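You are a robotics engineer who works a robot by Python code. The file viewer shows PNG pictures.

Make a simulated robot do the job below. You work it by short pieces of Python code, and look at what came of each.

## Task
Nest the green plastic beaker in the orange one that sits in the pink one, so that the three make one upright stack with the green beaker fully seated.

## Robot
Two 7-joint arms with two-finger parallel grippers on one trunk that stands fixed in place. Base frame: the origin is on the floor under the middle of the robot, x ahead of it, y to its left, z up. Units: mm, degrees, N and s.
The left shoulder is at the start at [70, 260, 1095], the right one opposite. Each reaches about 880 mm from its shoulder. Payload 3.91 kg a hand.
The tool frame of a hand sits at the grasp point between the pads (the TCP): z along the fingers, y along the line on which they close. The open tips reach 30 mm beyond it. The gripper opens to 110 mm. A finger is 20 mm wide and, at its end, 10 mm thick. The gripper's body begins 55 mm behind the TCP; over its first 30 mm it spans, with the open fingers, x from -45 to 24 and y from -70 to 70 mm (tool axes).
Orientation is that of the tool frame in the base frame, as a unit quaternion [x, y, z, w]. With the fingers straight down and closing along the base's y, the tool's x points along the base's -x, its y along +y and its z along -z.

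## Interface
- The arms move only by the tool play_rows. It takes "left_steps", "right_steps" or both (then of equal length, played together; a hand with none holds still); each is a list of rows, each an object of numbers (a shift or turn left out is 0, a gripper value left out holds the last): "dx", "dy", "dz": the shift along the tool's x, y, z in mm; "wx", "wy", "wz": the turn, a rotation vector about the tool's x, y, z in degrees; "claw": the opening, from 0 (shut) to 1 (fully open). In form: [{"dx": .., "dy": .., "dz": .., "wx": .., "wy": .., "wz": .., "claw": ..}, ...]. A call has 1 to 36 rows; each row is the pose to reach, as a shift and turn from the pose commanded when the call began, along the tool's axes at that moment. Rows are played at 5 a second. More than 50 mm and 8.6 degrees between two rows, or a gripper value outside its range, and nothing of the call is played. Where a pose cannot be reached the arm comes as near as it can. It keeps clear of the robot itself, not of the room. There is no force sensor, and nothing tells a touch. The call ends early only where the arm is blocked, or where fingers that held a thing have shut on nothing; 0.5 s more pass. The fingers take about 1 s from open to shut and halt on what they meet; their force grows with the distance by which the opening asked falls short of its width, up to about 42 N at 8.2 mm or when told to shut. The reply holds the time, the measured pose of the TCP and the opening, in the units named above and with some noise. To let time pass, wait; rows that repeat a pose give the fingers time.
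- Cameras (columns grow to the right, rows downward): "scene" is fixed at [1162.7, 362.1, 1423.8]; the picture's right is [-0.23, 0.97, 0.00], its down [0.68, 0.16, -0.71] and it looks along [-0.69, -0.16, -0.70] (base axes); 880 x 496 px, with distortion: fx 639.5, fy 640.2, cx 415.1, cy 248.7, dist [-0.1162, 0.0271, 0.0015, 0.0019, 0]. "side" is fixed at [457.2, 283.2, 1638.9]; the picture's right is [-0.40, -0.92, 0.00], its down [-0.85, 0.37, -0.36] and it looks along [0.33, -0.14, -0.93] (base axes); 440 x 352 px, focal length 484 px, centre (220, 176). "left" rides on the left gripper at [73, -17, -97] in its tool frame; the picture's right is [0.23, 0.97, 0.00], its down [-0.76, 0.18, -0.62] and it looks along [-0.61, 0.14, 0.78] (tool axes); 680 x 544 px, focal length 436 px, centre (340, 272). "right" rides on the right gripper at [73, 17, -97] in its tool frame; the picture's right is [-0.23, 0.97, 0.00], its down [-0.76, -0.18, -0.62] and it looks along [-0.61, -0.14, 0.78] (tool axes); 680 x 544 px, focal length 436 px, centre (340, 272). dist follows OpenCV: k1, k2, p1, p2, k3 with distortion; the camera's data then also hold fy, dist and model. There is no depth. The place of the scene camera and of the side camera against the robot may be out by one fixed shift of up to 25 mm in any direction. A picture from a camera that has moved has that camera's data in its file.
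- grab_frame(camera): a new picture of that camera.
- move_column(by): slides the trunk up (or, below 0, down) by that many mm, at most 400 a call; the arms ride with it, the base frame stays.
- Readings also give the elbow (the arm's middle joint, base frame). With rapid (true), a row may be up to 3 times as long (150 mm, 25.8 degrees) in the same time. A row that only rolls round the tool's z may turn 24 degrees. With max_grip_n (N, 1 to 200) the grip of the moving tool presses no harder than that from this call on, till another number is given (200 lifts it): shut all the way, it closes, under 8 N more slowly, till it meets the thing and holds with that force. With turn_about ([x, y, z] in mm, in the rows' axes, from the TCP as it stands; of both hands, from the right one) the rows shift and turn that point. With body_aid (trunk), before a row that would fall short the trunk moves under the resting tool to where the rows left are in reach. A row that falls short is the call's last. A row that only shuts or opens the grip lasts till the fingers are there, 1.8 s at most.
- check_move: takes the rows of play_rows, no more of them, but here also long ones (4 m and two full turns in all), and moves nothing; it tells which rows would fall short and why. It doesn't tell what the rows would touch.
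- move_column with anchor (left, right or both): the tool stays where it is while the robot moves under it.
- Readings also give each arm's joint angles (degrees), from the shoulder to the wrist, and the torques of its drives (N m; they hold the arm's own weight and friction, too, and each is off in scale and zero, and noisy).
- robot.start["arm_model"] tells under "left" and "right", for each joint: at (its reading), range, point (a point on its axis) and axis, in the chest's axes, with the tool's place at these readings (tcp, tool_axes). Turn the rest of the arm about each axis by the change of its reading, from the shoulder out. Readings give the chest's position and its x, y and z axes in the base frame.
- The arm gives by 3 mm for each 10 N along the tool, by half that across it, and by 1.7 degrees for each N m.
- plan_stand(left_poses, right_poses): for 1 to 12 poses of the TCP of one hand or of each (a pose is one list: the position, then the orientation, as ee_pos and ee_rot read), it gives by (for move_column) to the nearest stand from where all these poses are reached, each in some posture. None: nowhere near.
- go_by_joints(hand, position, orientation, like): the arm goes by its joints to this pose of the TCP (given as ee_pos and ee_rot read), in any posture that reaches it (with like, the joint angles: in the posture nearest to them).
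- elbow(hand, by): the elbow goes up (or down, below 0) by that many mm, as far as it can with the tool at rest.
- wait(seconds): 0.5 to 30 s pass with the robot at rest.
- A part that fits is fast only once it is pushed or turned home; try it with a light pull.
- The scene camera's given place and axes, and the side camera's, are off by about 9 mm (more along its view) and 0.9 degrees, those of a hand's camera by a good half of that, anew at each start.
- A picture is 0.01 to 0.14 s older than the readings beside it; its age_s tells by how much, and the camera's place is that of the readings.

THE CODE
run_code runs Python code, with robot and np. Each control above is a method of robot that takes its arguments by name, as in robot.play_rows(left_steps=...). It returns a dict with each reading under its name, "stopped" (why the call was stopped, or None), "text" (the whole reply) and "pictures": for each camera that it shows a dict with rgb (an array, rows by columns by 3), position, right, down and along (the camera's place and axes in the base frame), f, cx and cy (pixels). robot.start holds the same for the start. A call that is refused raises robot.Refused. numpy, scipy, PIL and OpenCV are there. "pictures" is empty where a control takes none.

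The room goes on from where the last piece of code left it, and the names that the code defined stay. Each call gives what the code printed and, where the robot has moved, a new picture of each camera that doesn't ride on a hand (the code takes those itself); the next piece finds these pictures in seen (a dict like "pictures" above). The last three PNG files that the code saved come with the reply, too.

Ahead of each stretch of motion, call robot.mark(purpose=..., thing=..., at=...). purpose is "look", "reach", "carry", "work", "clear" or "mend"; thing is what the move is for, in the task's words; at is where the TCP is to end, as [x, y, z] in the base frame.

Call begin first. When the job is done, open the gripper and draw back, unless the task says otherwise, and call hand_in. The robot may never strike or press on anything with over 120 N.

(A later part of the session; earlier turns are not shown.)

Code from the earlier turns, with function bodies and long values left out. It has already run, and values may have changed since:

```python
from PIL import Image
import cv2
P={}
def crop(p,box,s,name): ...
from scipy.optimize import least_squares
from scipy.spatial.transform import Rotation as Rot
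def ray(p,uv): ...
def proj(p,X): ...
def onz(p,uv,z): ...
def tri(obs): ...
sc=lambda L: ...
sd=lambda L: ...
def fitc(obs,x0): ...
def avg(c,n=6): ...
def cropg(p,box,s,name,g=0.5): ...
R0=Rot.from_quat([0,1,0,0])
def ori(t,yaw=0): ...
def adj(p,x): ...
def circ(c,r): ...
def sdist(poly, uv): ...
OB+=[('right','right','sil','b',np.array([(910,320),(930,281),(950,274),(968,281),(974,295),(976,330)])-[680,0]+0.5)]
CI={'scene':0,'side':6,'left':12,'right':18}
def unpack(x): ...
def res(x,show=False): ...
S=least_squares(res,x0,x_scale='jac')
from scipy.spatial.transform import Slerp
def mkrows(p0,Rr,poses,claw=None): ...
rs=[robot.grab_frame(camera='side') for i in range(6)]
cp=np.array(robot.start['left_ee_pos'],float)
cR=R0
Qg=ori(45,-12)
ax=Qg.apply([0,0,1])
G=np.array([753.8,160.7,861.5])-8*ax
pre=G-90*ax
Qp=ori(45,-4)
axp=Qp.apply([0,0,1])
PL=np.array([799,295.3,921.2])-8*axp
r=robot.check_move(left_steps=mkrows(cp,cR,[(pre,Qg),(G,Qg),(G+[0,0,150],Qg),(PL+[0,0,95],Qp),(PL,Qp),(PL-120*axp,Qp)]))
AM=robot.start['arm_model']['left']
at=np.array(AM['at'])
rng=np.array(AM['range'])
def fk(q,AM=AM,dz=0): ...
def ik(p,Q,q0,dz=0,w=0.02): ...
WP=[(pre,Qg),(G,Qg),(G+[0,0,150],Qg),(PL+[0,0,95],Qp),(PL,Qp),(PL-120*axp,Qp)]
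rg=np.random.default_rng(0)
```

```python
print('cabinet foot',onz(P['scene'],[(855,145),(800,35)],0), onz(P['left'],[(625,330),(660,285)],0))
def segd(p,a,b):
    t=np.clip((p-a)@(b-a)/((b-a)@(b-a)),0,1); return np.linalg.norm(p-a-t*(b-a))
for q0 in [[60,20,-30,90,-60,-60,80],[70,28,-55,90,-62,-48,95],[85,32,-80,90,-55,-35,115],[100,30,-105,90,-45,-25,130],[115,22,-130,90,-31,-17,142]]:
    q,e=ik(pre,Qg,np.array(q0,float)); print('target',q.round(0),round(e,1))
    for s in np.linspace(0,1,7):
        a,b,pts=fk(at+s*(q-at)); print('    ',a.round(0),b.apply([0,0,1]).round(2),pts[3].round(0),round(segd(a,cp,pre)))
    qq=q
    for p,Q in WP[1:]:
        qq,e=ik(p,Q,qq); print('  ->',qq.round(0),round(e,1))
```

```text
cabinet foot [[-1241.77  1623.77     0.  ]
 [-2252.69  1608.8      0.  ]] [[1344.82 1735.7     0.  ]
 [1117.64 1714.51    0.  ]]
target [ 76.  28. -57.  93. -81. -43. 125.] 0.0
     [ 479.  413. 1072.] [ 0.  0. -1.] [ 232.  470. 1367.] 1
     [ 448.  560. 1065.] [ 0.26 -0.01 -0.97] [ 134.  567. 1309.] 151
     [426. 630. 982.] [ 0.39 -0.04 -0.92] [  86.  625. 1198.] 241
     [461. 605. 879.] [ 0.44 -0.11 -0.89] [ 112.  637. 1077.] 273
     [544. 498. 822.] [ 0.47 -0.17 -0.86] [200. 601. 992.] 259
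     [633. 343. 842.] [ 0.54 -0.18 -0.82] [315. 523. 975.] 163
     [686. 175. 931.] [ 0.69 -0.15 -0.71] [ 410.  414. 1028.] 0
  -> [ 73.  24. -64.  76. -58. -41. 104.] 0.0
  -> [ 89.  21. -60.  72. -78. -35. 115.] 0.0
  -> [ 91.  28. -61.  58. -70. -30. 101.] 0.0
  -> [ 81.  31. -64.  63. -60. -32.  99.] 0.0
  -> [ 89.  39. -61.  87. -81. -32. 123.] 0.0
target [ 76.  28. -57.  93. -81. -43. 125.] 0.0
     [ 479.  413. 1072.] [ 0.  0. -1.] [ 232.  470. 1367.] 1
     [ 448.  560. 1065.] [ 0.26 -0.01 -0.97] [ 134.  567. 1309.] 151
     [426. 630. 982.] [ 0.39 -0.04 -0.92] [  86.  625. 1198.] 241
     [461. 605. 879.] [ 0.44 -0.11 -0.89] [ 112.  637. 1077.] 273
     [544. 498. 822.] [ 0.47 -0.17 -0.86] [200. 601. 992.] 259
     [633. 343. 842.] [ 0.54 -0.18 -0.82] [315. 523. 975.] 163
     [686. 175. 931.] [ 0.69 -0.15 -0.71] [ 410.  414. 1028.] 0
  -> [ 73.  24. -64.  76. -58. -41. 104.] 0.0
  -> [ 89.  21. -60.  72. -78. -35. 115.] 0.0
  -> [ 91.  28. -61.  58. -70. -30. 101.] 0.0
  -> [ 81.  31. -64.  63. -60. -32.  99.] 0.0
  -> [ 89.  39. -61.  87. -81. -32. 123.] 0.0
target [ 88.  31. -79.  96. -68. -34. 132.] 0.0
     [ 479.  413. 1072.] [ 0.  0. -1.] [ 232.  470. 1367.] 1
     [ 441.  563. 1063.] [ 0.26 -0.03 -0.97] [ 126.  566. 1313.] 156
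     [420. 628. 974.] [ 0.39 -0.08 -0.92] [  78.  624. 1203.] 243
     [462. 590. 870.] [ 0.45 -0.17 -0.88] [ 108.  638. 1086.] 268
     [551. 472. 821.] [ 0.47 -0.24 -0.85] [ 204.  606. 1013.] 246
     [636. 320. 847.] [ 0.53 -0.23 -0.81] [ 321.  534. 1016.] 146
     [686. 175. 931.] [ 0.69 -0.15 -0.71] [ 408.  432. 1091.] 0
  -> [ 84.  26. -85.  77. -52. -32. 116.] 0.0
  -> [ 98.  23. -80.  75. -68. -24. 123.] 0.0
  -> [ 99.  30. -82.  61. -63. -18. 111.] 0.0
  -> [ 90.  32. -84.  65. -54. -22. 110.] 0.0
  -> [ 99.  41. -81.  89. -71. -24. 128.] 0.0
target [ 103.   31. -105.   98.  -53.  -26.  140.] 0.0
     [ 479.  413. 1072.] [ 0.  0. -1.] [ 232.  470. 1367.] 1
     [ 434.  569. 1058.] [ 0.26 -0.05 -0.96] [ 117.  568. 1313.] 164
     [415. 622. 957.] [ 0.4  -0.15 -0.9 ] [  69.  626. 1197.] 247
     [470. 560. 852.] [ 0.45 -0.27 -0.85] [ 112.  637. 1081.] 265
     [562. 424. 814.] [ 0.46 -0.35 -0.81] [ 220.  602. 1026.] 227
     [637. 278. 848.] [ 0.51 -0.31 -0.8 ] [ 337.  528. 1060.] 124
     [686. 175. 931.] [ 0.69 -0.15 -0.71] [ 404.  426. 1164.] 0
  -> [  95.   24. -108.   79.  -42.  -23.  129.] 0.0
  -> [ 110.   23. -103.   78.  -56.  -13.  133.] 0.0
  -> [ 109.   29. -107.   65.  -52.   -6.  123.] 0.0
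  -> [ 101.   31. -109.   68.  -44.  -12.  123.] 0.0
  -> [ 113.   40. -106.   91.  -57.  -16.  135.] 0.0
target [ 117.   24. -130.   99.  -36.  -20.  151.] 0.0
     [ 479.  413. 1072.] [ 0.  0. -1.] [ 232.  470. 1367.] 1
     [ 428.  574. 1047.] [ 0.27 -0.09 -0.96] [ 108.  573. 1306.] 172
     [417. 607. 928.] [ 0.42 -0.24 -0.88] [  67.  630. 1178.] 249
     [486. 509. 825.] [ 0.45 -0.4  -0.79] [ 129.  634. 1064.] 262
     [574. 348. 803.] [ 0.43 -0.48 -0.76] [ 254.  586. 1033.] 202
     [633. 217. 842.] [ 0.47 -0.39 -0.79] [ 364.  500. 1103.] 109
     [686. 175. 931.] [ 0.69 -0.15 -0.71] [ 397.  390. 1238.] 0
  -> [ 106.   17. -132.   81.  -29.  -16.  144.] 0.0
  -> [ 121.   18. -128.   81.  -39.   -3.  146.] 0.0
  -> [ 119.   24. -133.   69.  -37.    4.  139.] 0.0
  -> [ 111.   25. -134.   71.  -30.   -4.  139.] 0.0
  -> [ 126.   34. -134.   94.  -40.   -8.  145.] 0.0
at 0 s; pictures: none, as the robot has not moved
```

```python
import time
t0=time.time()
for via,t,yw in [([440,470,1060],45,-12),([440,520,1050],45,-20),([450,440,1060],55,-30),([460,480,1030],55,-35),([420,480,1100],50,-25),([400,520,1100],45,-12),([440,560,1000],45,-20),([400,450,1080],60,-30)]:
    r=robot.check_move(left_steps=mkrows(cp,cR,[(via,ori(t,yw))]+WP))
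    print(via,t,yw,r['text'][:170],round(time.time()-t0))
```

```text
[440, 470, 1060] 45 -12 left hand would fall short: row 2, 3, 4, 5, 6, 7 (row 2: joint 1, 2 at its end (1 is at the shoulder); short by 41.0 mm and 0.0 degrees; another posture of the arm reache 0
[440, 520, 1050] 45 -20 left hand would fall short: row 2, 3, 4, 5, 6, 7 (row 2: joint 1, 2 at its end (1 is at the shoulder); short by 39.0 mm and 1.0 degrees; another posture of the arm reache 1
[450, 440, 1060] 55 -30 left hand would fall short: row 2, 3, 4, 5, 6, 7 (row 2: joint 1, 2 at its end (1 is at the shoulder); short by 36.0 mm and 2.0 degrees; another posture of the arm reache 1
[460, 480, 1030] 55 -35 left hand would fall short: row 2, 3, 4, 5, 6, 7 (row 2: joint 1, 2 at its end (1 is at the shoulder); short by 35.0 mm and 2.0 degrees; another posture of the arm reache 2
[420, 480, 1100] 50 -25 every row is in reach 2
[400, 520, 1100] 45 -12 left hand would fall short: row 2, 3, 4, 5, 6, 7 (row 2: joint 1, 2 at its end (1 is at the shoulder); short by 41.0 mm and 0.0 degrees; another posture of the arm reache 3
[440, 560, 1000] 45 -20 every row is in reach 3
[400, 450, 1080] 60 -30 every row is in reach 3
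at 0 s; pictures: scene, side
```

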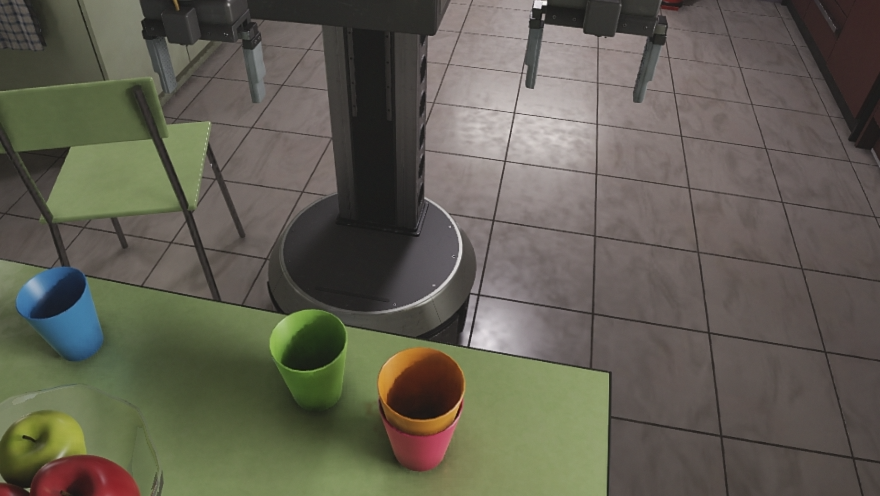

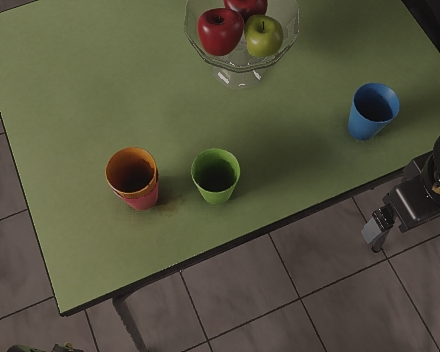

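```python
from scipy.interpolate import CubicSpline
def approach(via,t,yw,n1=10,n2=14):
    K=np.array([np.r_[cp,0,0],np.r_[via,t,yw],np.r_[pre,45,-12]])
    from scipy.interpolate import CubicHermiteSpline
    D=np.zeros_like(K); D[1]=[0,0,-4,0.5,0]
    cs=CubicHermiteSpline([0,n1,n1+n2],K,D)
    return [(v[:3],ori(v[3],v[4])) for v in cs(np.arange(1,n1+n2+1))]
def steps(poses,p0,Q0):
    L=[(p0,Q0)]+poses
    return max(np.linalg.norm(np.array(a[0])-b[0]) for a,b in zip(L,L[1:])).round(1),max(np.degrees((a[1].inv()*b[1]).magnitude()) for a,b in zip(L,L[1:])).round(1)
for via,t,yw in [([420,480,1060],48,-22),([410,480,1060],48,-22),([400,480,1060],48,-22),([390,480,1060],48,-22),([400,460,1060],48,-22),([400,500,1060],48,-22),([400,480,1040],48,-22),([420,480,1040],48,-22),([420,460,1040],48,-22),([380,480,1050],45,-15),([400,480,1040],45,-15)]:
    ps=approach(via,t,yw)
    r=robot.check_move(left_steps=mkrows(cp,cR,ps+WP[1:]))
    print(via,t,yw,steps(ps,cp,cR),r['text'][:150])
```

```text
[420, 480, 1060] 48 -22 (np.float64(45.0), np.float64(7.7)) every row is in reach
[410, 480, 1060] 48 -22 (np.float64(45.6), np.float64(7.7)) every row is in reach
[400, 480, 1060] 48 -22 (np.float64(46.3), np.float64(7.7)) every row is in reach
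[390, 480, 1060] 48 -22 (np.float64(47.0), np.float64(7.7)) every row is in reach
[400, 460, 1060] 48 -22 (np.float64(44.9), np.float64(7.7)) every row is in reach
[400, 500, 1060] 48 -22 (np.float64(47.8), np.float64(7.7)) every row is in reach
[400, 480, 1040] 48 -22 (np.float64(45.8), np.float64(7.7)) every row is in reach
[420, 480, 1040] 48 -22 (np.float64(44.4), np.float64(7.7)) every row is in reach
[420, 460, 1040] 48 -22 (np.float64(42.9), np.float64(7.7)) every row is in reach
[380, 480, 1050] 45 -15 (np.float64(47.5), np.float64(6.9)) every row is in reach
[400, 480, 1040] 45 -15 (np.float64(45.8), np.float64(6.9)) every row is in reach
at 0 s; pictures: scene, side
```

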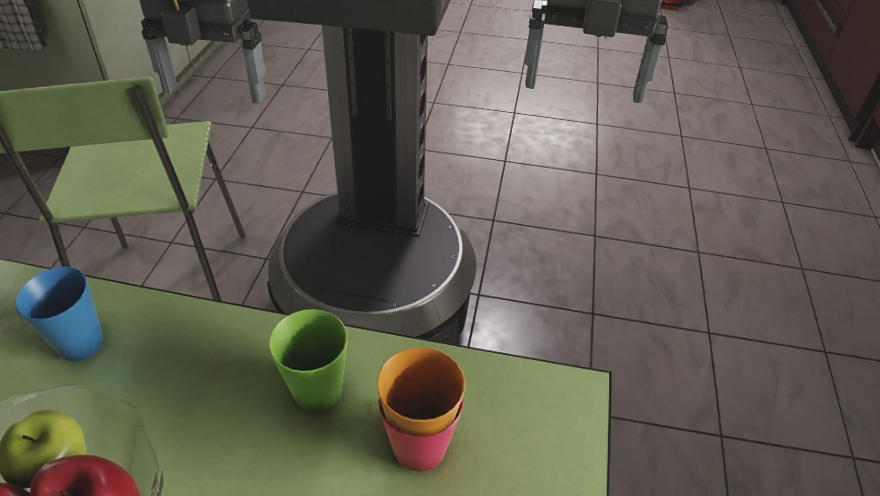

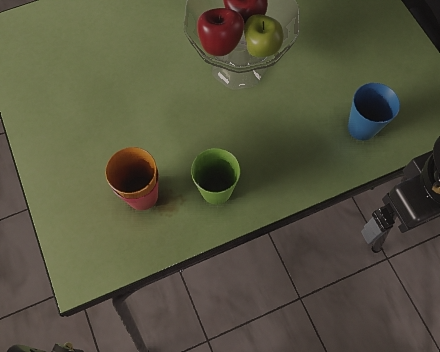

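```python
def go(poses,claw=None,**kw):
    global cp,cR,last
    last=robot.play_rows(left_steps=mkrows(cp,cR,poses,claw),**kw)
    cp,cR=np.array(poses[-1][0],float),poses[-1][1]
    print('stopped',last['stopped'],'cmd',cp,cR.as_quat())
    for k in ['time_s','left_ee_pos','left_ee_rot','left_grip_width','left_joint angles','left_joint torques','left_elbow','chest position','right_ee_pos']: print(k,last[k])
    print('rot err',np.degrees((Rot.from_quat(last['left_ee_rot'])*cR.inv()).as_rotvec()))
robot.mark(purpose='reach',thing='green plastic beaker',at=[float(v) for v in G])
go(approach([415,470,1045],48,-22))
P['l1']=avg('left',4); P['sc1']=avg('scene',3); P['sd1']=avg('side',3); R1=last
def overlay(k,c,x,name,s=2,box=None,extra=[],which='gpo',g=0.8):
    p=P[k]; q=adj(p,x[CI[c]:CI[c]+6]); m=unpack(x)
    a=(255*(p['rgbf']/255)**g).astype(np.uint8)
    if box is None: box=(0,0,a.shape[1],a.shape[0])
    im=Image.fromarray(a).crop(box); a=np.array(im.resize((im.width*s,im.height*s),Image.BICUBIC))
    L=list(extra)
    for w in which:
        L.append(circ(m['base'][w]+[0,0,m['H']],m['R']))
        if w!='o': L.append(circ(m['base'][w]+[0,0,1],m['r']))
    for X in L:
        for u in (proj(q,X[::4])-box[:2])*s: cv2.circle(a,(int(u[0]),int(u[1])),1,(255,255,255),-1)
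    Image.fromarray(a).save(name)
overlay('l1','left',S.x,'a.png')
```

```text
stopped None cmd [686.02 175.11 930.8 ] [ 0.1   0.92 -0.04  0.38]
time_s 5.7
left_ee_pos [686.3, 176.7, 930.6]
left_ee_rot [0.097, 0.919, -0.038, 0.381]
left_grip_width 109.8
left_joint angles [88.0, 31.4, -78.2, 95.6, -69.2, -34.5, 131.7]
left_joint torques [23.51, -0.05, 7.67, 0.02, 1.3, -0.14, -0.01]
left_elbow [413.1, 431.7, 1086.8]
chest position [-0.2, -1.3, 1093.7]
right_ee_pos [528.1, -25.0, 1036.7]
rot err [ 0.23 -0.06  0.05]
at 6 s; pictures: scene, side, a.png
```

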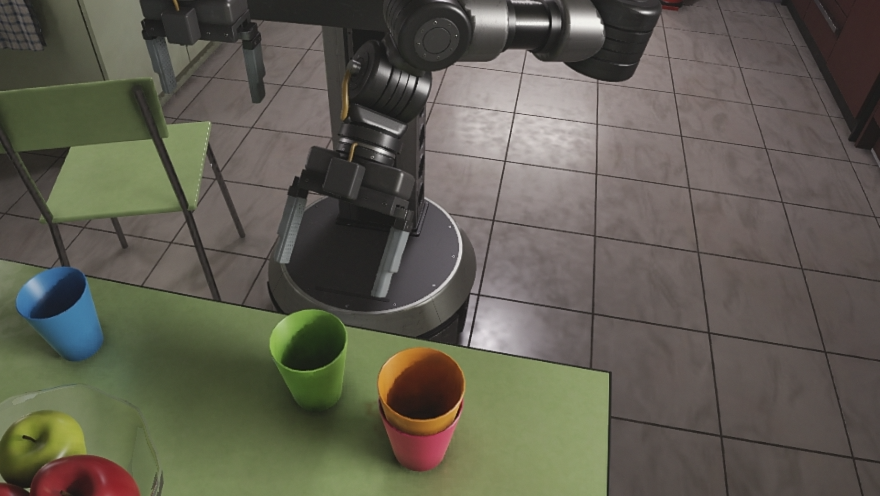

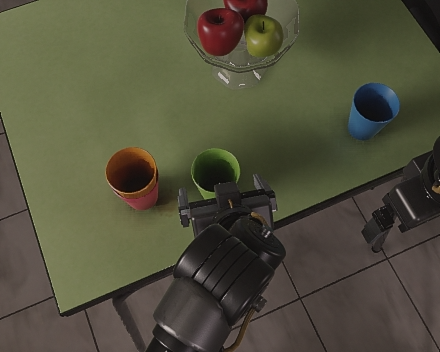

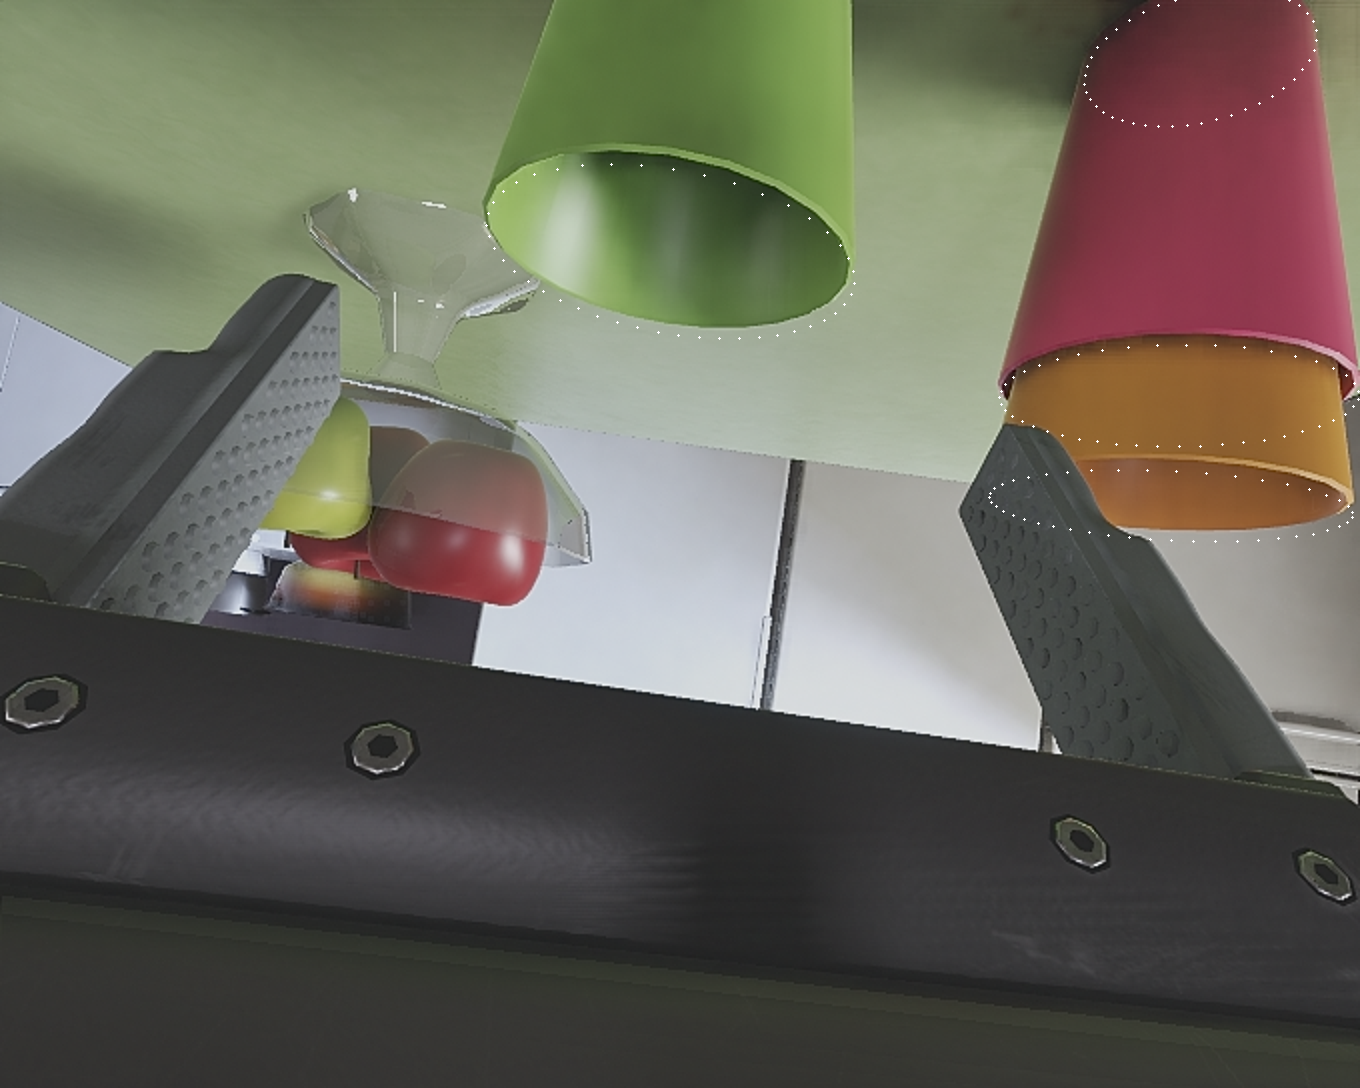

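```python
h=lambda L:np.array(L)/2
OB+=[('l1','left','rim','g',h([(483,208),(497,178),(560,148),(640,144),(720,158),(800,192),(845,235),(853,265),(830,305),(770,324),(700,326),(620,313),(550,285),(500,247)])),
     ('l1','left','sil','g',h([(551,5),(520,98),(851,5),(853,130)])),
     ('l1','left','rim','o',h([(1100,455),(1200,454),(1290,465),(1345,485),(1354,500),(1310,520),(1230,529),(1140,528)])),
     ('l1','left','rim','p',h([(999,385),(1030,356),(1100,337),(1200,329),(1290,338),(1345,358)])),
     ('l1','left','sil','p',h([(1082,68),(1042,220),(1316,30),(1338,210)]))]
t1=np.array(R1['left_ee_pos']); Q1=Rot.from_quat(R1['left_ee_rot'])
q=adj(P['l1'],S.x[12:18])
print('fingertip corners', 2*proj(q,t1+Q1.apply([[10,-55,30],[-10,-55,30],[10,55,30],[-10,55,30]])), 2*proj(P['l1'],t1+Q1.apply([[10,-55,30],[-10,-55,30],[10,55,30],[-10,55,30]])))
S=least_squares(res,S.x,x_scale='jac'); res(S.x,True)
print(S.x[:24].reshape(4,6)); print(unpack(S.x))
def tips(t,Q,w=55):
    return [np.repeat(t+Q.apply([[a,s*b,30] for a in (-10,10) for b in (w,w+10) for s in (-1,1)]),4,0)]
overlay('l1','left',S.x,'a.png',extra=tips(t1,Q1))
overlay('sc1','scene',S.x,'b.png',4,(250,220,490,490),extra=tips(t1,Q1))
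overlay('sd1','side',S.x,'c.png',6,(90,130,290,230),extra=tips(t1,Q1))
```

```text
fingertip corners [[349.94 295.81]
 [350.53 405.73]
 [999.94 431.9 ]
 [952.27 521.29]] [[ 349.79  294.12]
 [ 350.11  406.56]
 [1013.57  435.45]
 [ 963.69  526.4 ]]
scene rim g [-0.6 -0.6  0.2  0.2  0.  -0.1  0.4 -0.8 -0.1  0.7  0.4 -0.3]
scene rim o [-0.5  0.1 -0.1 -0.1 -0.3  0.2  0.6 -0.3 -0.4  0.   0.1 -0.5]
side rim g [ 0.5  0.3  0.4  0.3 -0.  -0.2  0.1  0.1  0.1  0.1  0.2  0.5]
side rim o [ 0.5 -0.5 -0.3  0.3  0.  -0.2  0.3 -0.2 -0.3 -0.3 -0.5 -0.3]
scene rim b [ 0.2 -0.6 -0.5 -0.1  0.1 -0.1 -0.  -1.2 -0.4  0.3  0.4  0.6]
side rim b [ 0.3  0.4  0.1 -0.5 -0.5  0.2  0.4 -0.2 -0.2 -0.5]
scene rim p [ 0.2  0.7  0.   0.4 -0.4]
scene sil g [ 0.8  0.9  0.1 -0.6  0.1  0.1 -0.1]
scene sil p [ 0.6  0.4 -0.2 -0.4  0.2 -0.1  0.3]
scene sil b [-1.4 -0.2 -0.5  0.2  0.2 -0.3  0.2]
side sil g [-0.7 -0.2  0.   0.2 -0.1]
side sil p [0.4 0.1 0.1 0.4 0.5 0.5]
side sil b [ 0.3 -0.3  0.4 -0.1  0.   0. ]
left sil p [-0.2  0.1 -0.2  0.4  0.1 -0.   0.5]
right sil b [-1.1 -0.6  0.5  0.7 -0.6 -1.2]
l1 rim g [ 0.2 -0.5 -0.   0.2  0.3  0.5 -0.  -0.5  0.9 -0.  -0.3  0.1  0.   0.2]
l1 sil g [ 0.8 -0.1  0.1  0.3]
l1 rim o [-0.6  0.3  0.6 -0.1 -0.3 -0.3  0.1  0.5]
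l1 rim p [ 0.1 -0.  -0.3  0.1  0.1 -0.1]
l1 sil p [-0.4 -0.1  0.1 -0.4]
scene pt [ 0.3 -0.5]
scene pt [-0.5 -0.7]
scene pt [0.3 0.2]
scene pt [ 0.  -0.2]
side pt [-0.1 -0.6]
scene corner [-0.3  0.2]
side corner [ 0.2 -0.1]
left corner [ 0.5 -0.2]
scene edge [ 0.8 -0.2  0.2 -1.8]
side edge [0.  0.3]
left edge [0.3]
right edge [-0.9  0.3]
[[ 4.49 -8.96 21.89 -0.07  0.83  0.42]
 [ 2.86  1.28 -0.23  0.56 -0.05 -0.08]
 [ 0.17  3.48 -2.21  0.29  0.06  0.41]
 [-1.43 -0.52 -4.46 -0.05 -0.17 -0.19]]
{'zt': np.float64(757.7588985543871), 'H': np.float64(102.3361145009316), 'R': np.float64(42.46254070560453), 'r': np.float64(28.788086573261765), 'pit': np.float64(29.48260934245919), 'base': {'g': array([753.27, 159.58, 757.76]), 'p': array([799.13, 294.15, 757.76]), 'o': array([799.08, 294.3 , 787.24]), 'b': array([ 759.27, -166.49,  757.76])}, 'corner': array([651.65, 501.98, 757.76]), 'ang': np.float64(-0.04710182733244784)}
at 6 s; pictures: a.png, b.png, c.png
```

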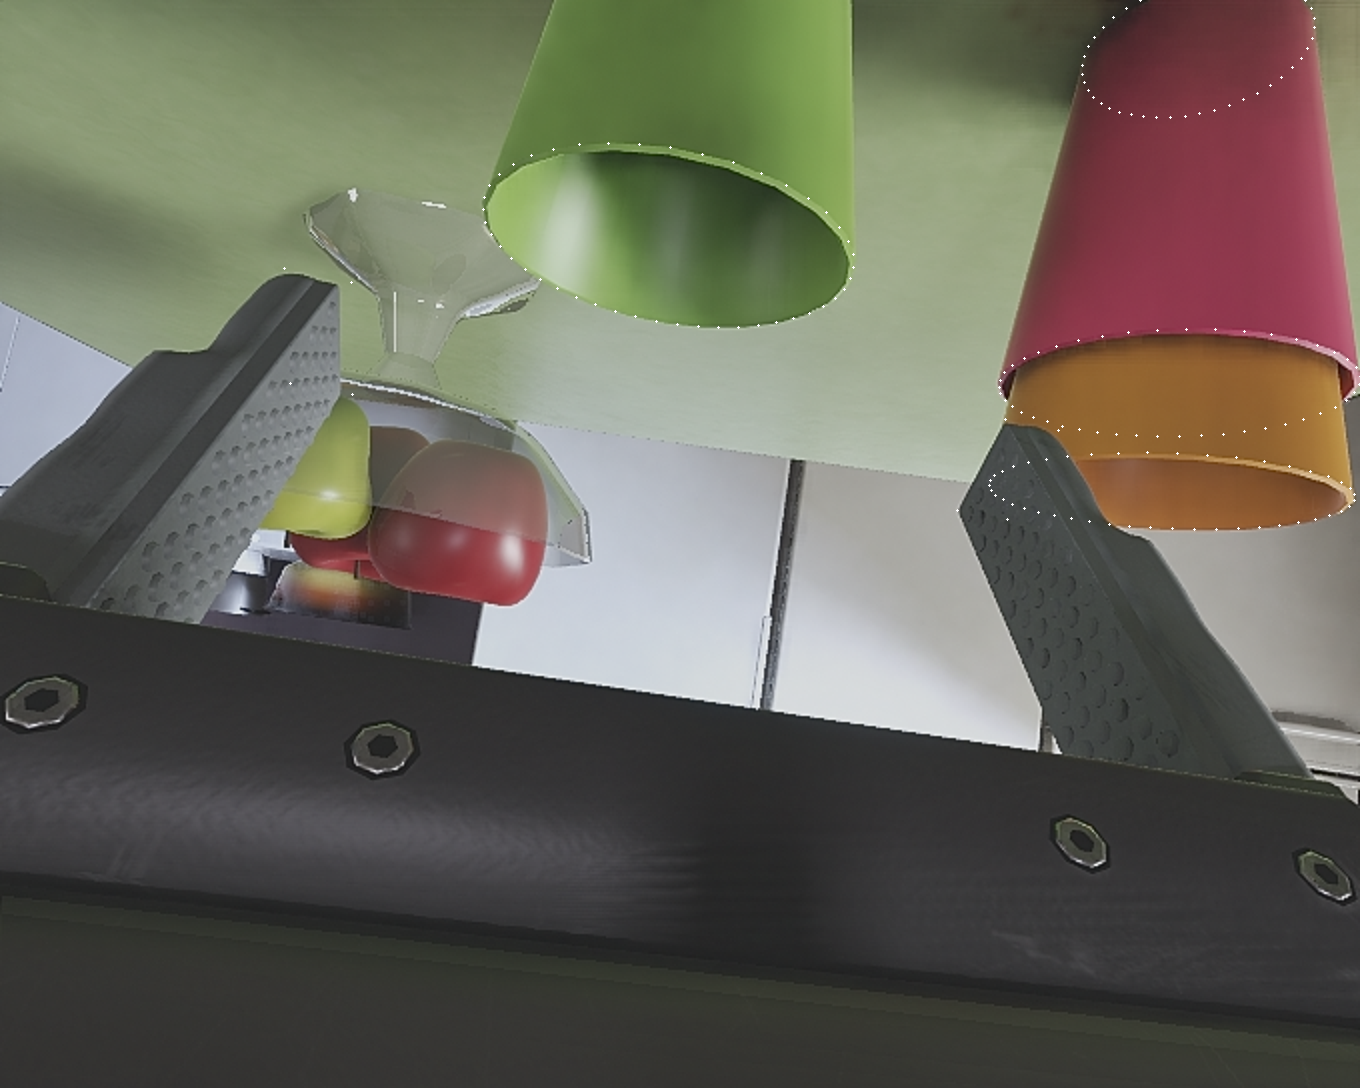

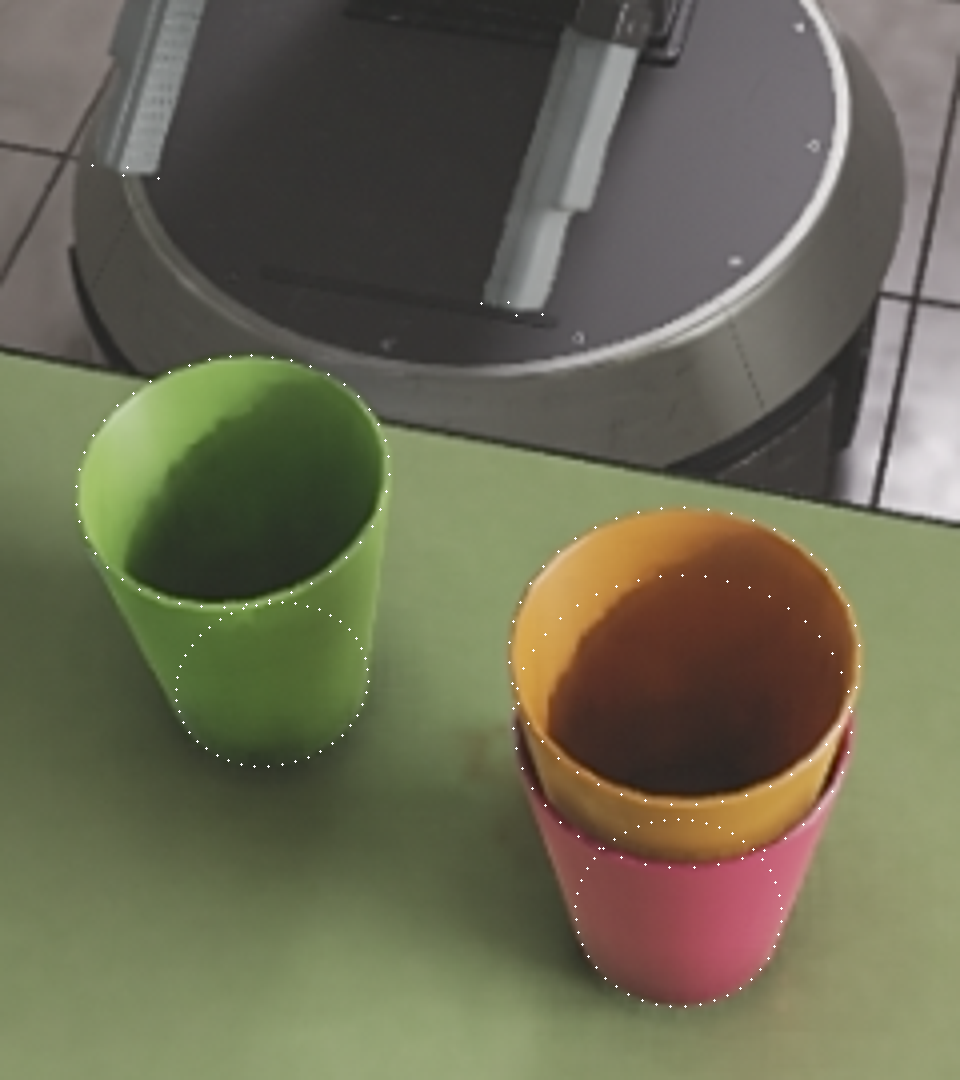

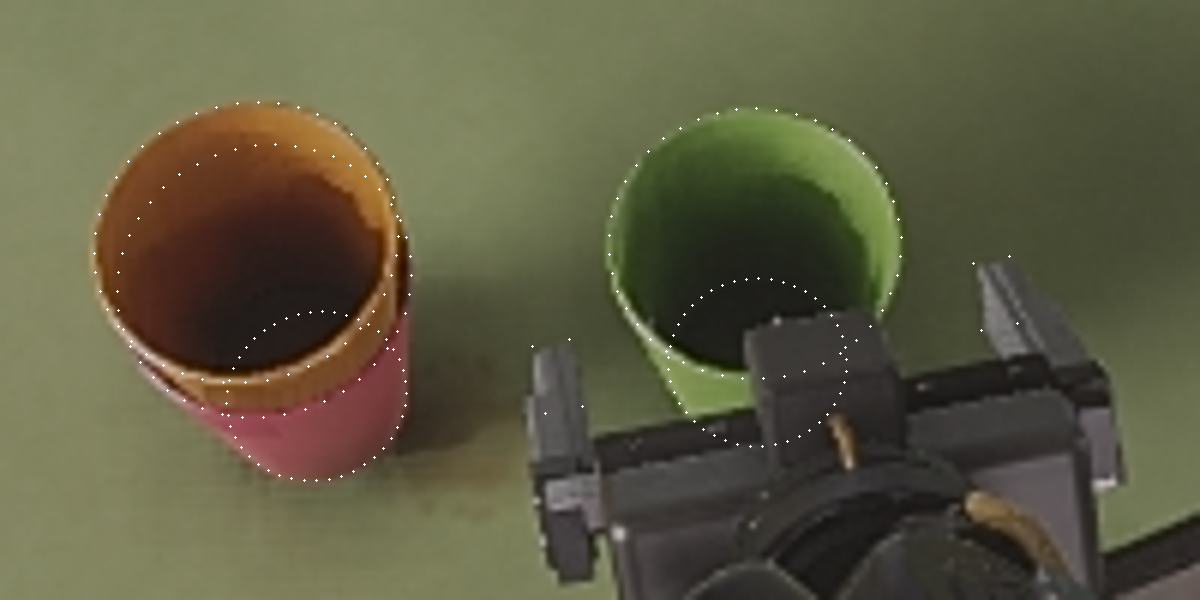

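```python
m=unpack(S.x); grim=m['base']['g']+[0,0,m['H']]; orim=m['base']['o']+[0,0,m['H']]
G=grim-8*ax+[0,-1,-0.5]
def line(p1,Q1,n):
    sl=Slerp([0,1],Rot.concatenate([cR,Q1])); u=np.arange(1,n+1)/n; s=u*u*(3-2*u)
    return [(cp+(np.array(p1)-cp)*a,sl(a)) for a in s]
robot.mark(purpose='reach',thing='green plastic beaker',at=[float(v) for v in G])
ps=line(G,Qg,7)+[(G,Qg)]
go(ps,[1]*7+[0],max_grip_n=12)
R2=last
P['l2']=avg('left',3); P['sc2']=avg('scene',3); P['sd2']=avg('side',3)
overlay('l2','left',S.x,'a.png')
overlay('sc2','scene',S.x,'b.png',4,(250,220,490,490))
```

```text
stopped None cmd [747.74 159.76 865.25] [ 0.1   0.92 -0.04  0.38]
time_s 9.9
left_ee_pos [749.8, 161.5, 865.8]
left_ee_rot [0.098, 0.919, -0.039, 0.379]
left_grip_width 83.3
left_joint angles [82.5, 25.3, -82.4, 77.2, -52.6, -32.7, 114.8]
left_joint torques [25.09, 0.71, 7.23, 0.62, 1.57, 0.18, 0.0]
left_elbow [423.7, 393.6, 1050.0]
chest position [0.4, -0.4, 1093.2]
right_ee_pos [528.2, -25.0, 1036.6]
rot err [ 0.19  0.16 -0.11]
at 10 s; pictures: scene, side, a.png, b.png
```

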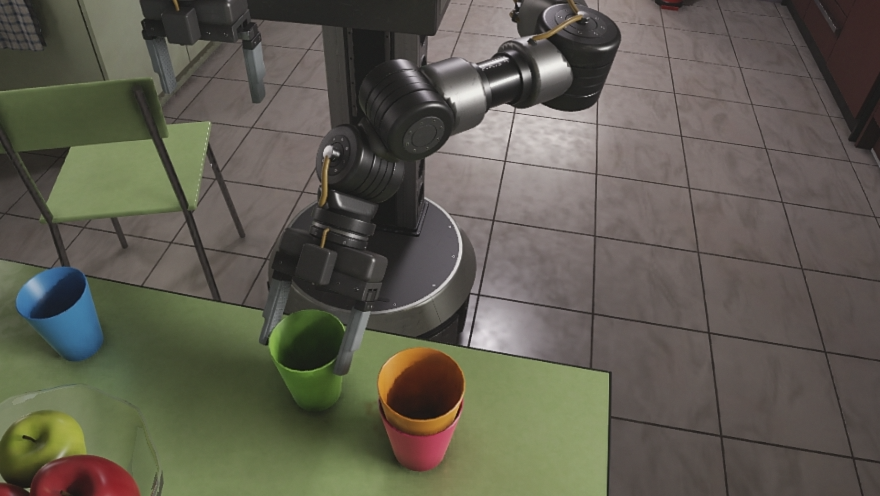

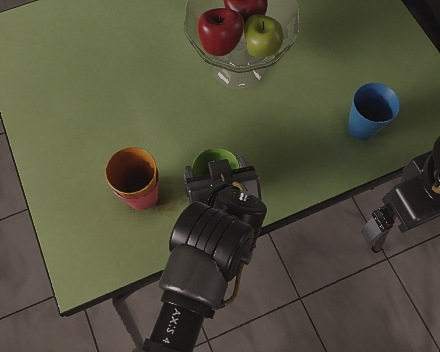

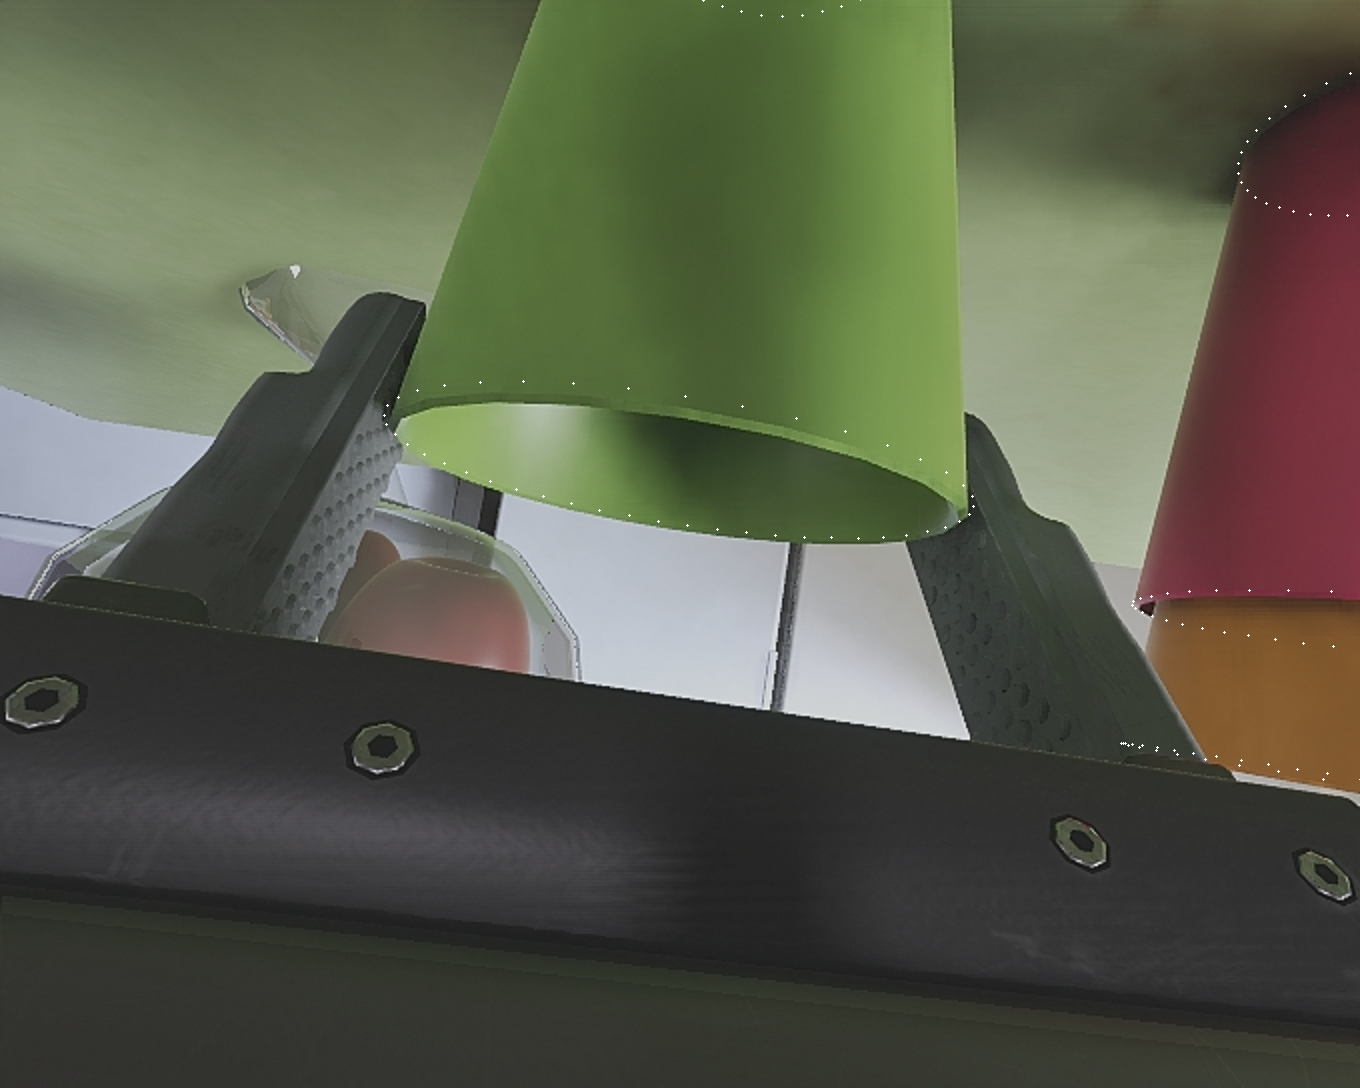

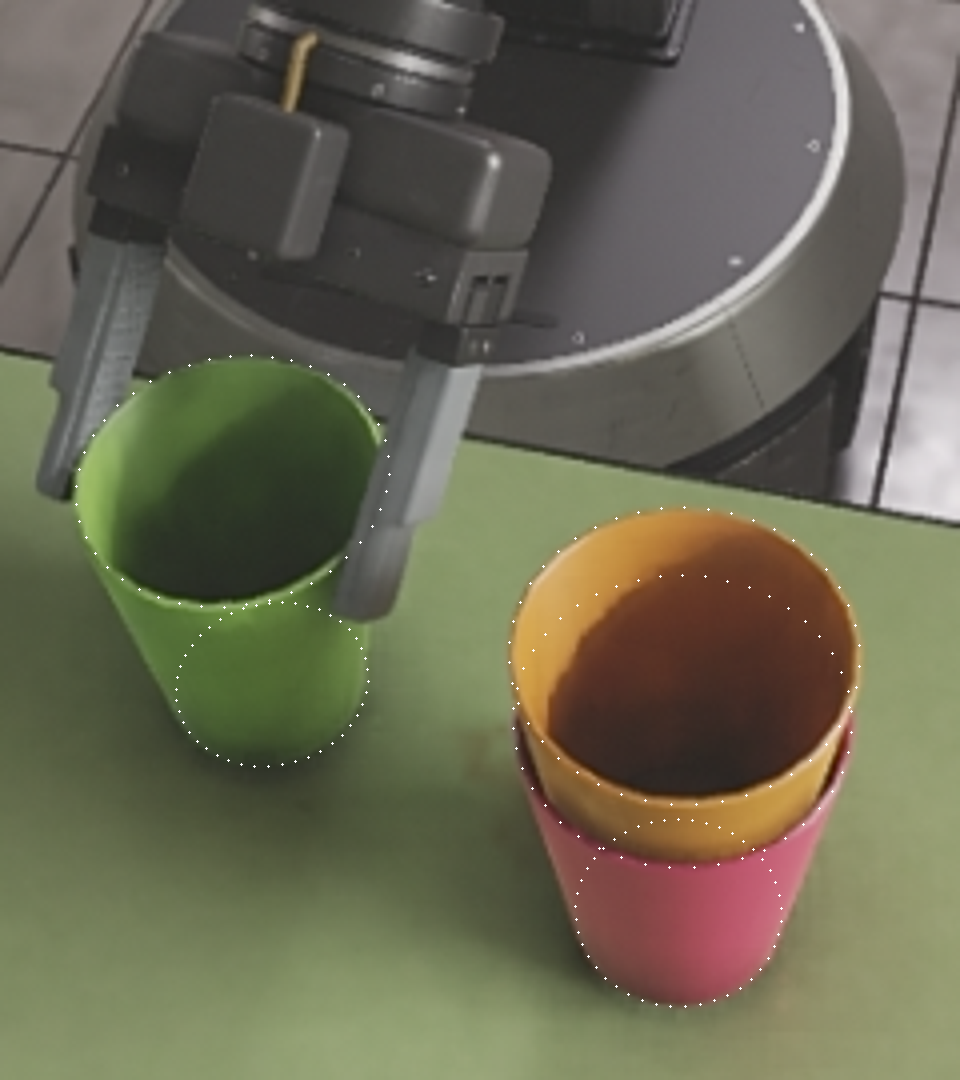

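```python
dxy=(orim-grim)*[1,1,0]+[0,0.3,0]
HOV=G+dxy+[0,0,orim[2]-m['zt']+14]; SEAT=G+dxy+[0,0,2*m['pit']]
ss=lambda u:(lambda v:v*v*(3-2*v))(np.clip(u,0,1))
n=16; ps=[]
for i in range(1,n+1):
    z=162*ss(i/9)-(162-(HOV-G)[2])*ss((i-11)/5); a=ss((i-5)/10.5)
    ps.append((G+dxy*a+[0,0,z],Qg))
print([(round(np.linalg.norm((p-G)[:2])),round((p-G)[2])) for p,_ in ps])
r=robot.check_move(left_steps=mkrows(cp,cR,ps+[(SEAT,Qg),(SEAT-130*ax,Qg)])); print(r['text'])
if 'every row' in r['text']:
    robot.mark(purpose='carry',thing='green plastic beaker',at=[float(v) for v in SEAT])
    go(ps); R3=last
    P['l3']=avg('left',3); P['sc3']=avg('scene',3); P['sd3']=avg('side',3)
    d=HOV-G; ex=[circ(grim+d,m['R']),circ(m['base']['g']+d+[0,0,1],m['r'])]
    overlay('l3','left',S.x,'a.png',extra=ex,which='po')
    overlay('sc3','scene',S.x,'b.png',4,(330,220,530,490),extra=ex,which='po')
    overlay('sd3','side',S.x,'c.png',7,(60,90,200,230),extra=ex,which='po')
```

```text
[(0, 6), (0, 20), (0, 42), (0, 68), (0, 94), (4, 120), (14, 142), (28, 156), (46, 162), (66, 162), (86, 162), (106, 160), (122, 156), (135, 152), (142, 148), (143, 146)]
every row is in reach
stopped None cmd [ 793.55  294.77 1011.07] [ 0.1   0.92 -0.04  0.38]
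time_s 13.4
left_ee_pos [793.5, 296.0, 1010.6]
left_ee_rot [0.098, 0.919, -0.038, 0.379]
left_grip_width 83.2
left_joint angles [96.3, 31.5, -77.8, 60.1, -62.2, -14.5, 100.3]
left_joint torques [26.27, -0.35, 6.75, 0.58, 1.76, 0.13, 0.07]
left_elbow [407.7, 431.5, 1138.7]
chest position [0.2, 0.1, 1095.7]
right_ee_pos [528.3, -24.9, 1036.6]
rot err [ 0.29  0.15 -0.07]
at 13 s; pictures: scene, side, a.png, b.png, c.png
```

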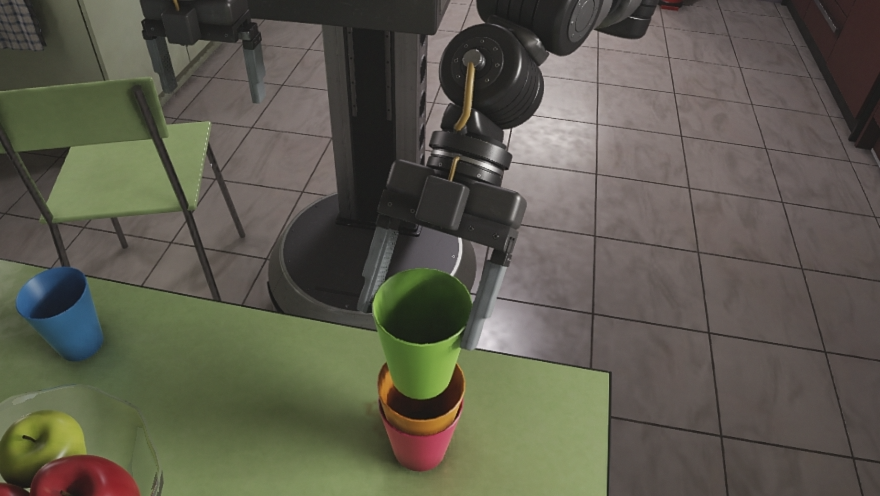

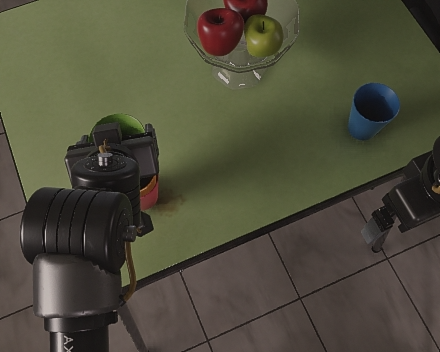

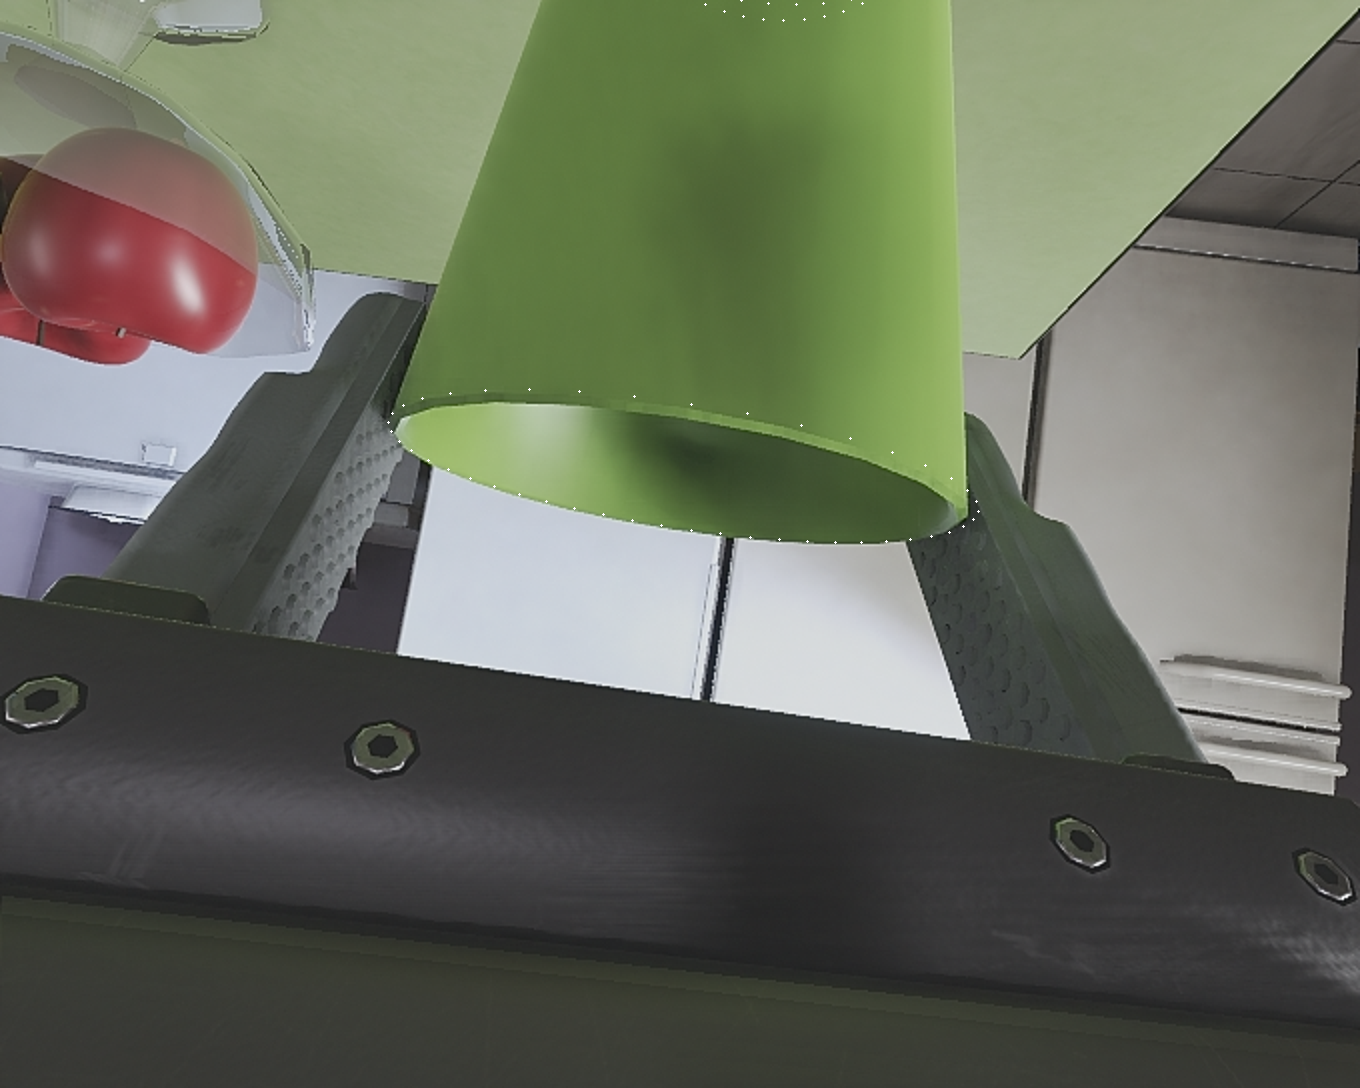

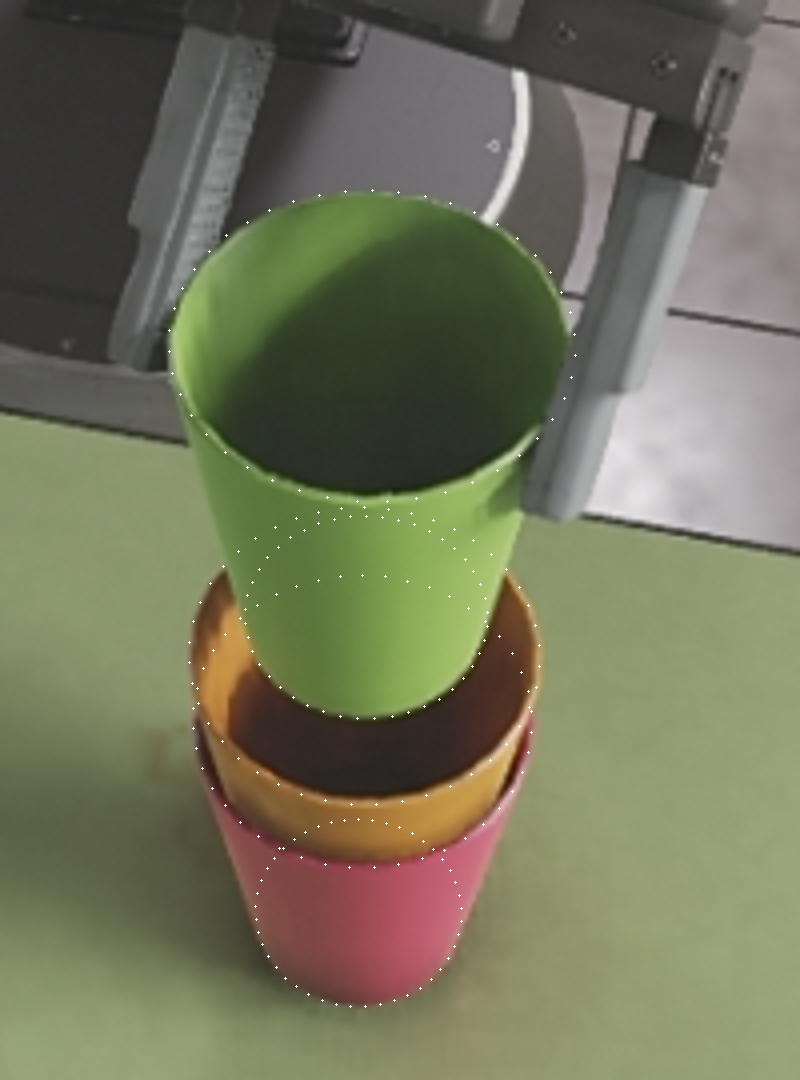

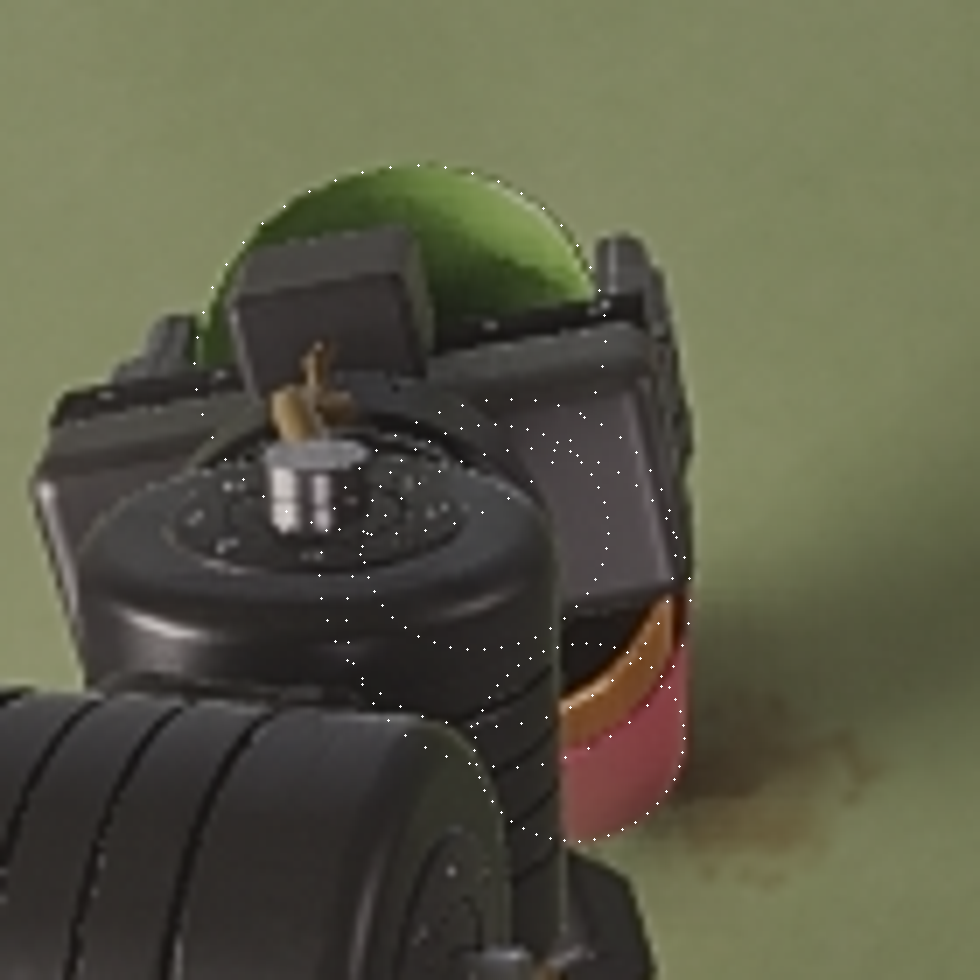

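```python
T=SEAT+[0,0,-2]
robot.mark(purpose='carry',thing='green plastic beaker',at=[float(v) for v in T])
fr=[.05,.18,.36,.54,.7,.82,.9,.95,.98,1]
go([(cp+(T-cp)*a,Qg) for a in fr]); R4=last
P['l4']=avg('left',3); P['sc4']=avg('scene',3)
d=SEAT-G; ex=[circ(grim+d,m['R'])]
overlay('l4','left',S.x,'a.png',extra=ex,which='po')
overlay('sc4','scene',S.x,'b.png',5,(330,280,530,490),extra=ex,which='po')
```

```text
stopped None cmd [793.55 294.77 922.22] [ 0.1   0.92 -0.04  0.38]
time_s 15.8
left_ee_pos [794.2, 295.4, 927.4]
left_ee_rot [0.097, 0.918, -0.039, 0.383]
left_grip_width 83.3
left_joint angles [87.0, 33.4, -77.7, 63.6, -53.4, -18.1, 98.1]
left_joint torques [19.76, -0.57, 4.07, 0.39, 0.26, 0.64, 0.03]
left_elbow [405.5, 445.5, 1083.1]
chest position [-0.2, -0.5, 1095.2]
right_ee_pos [526.0, -26.3, 1037.4]
rot err [ 0.09 -0.3   0.  ]
at 16 s; pictures: scene, side, a.png, b.png
```

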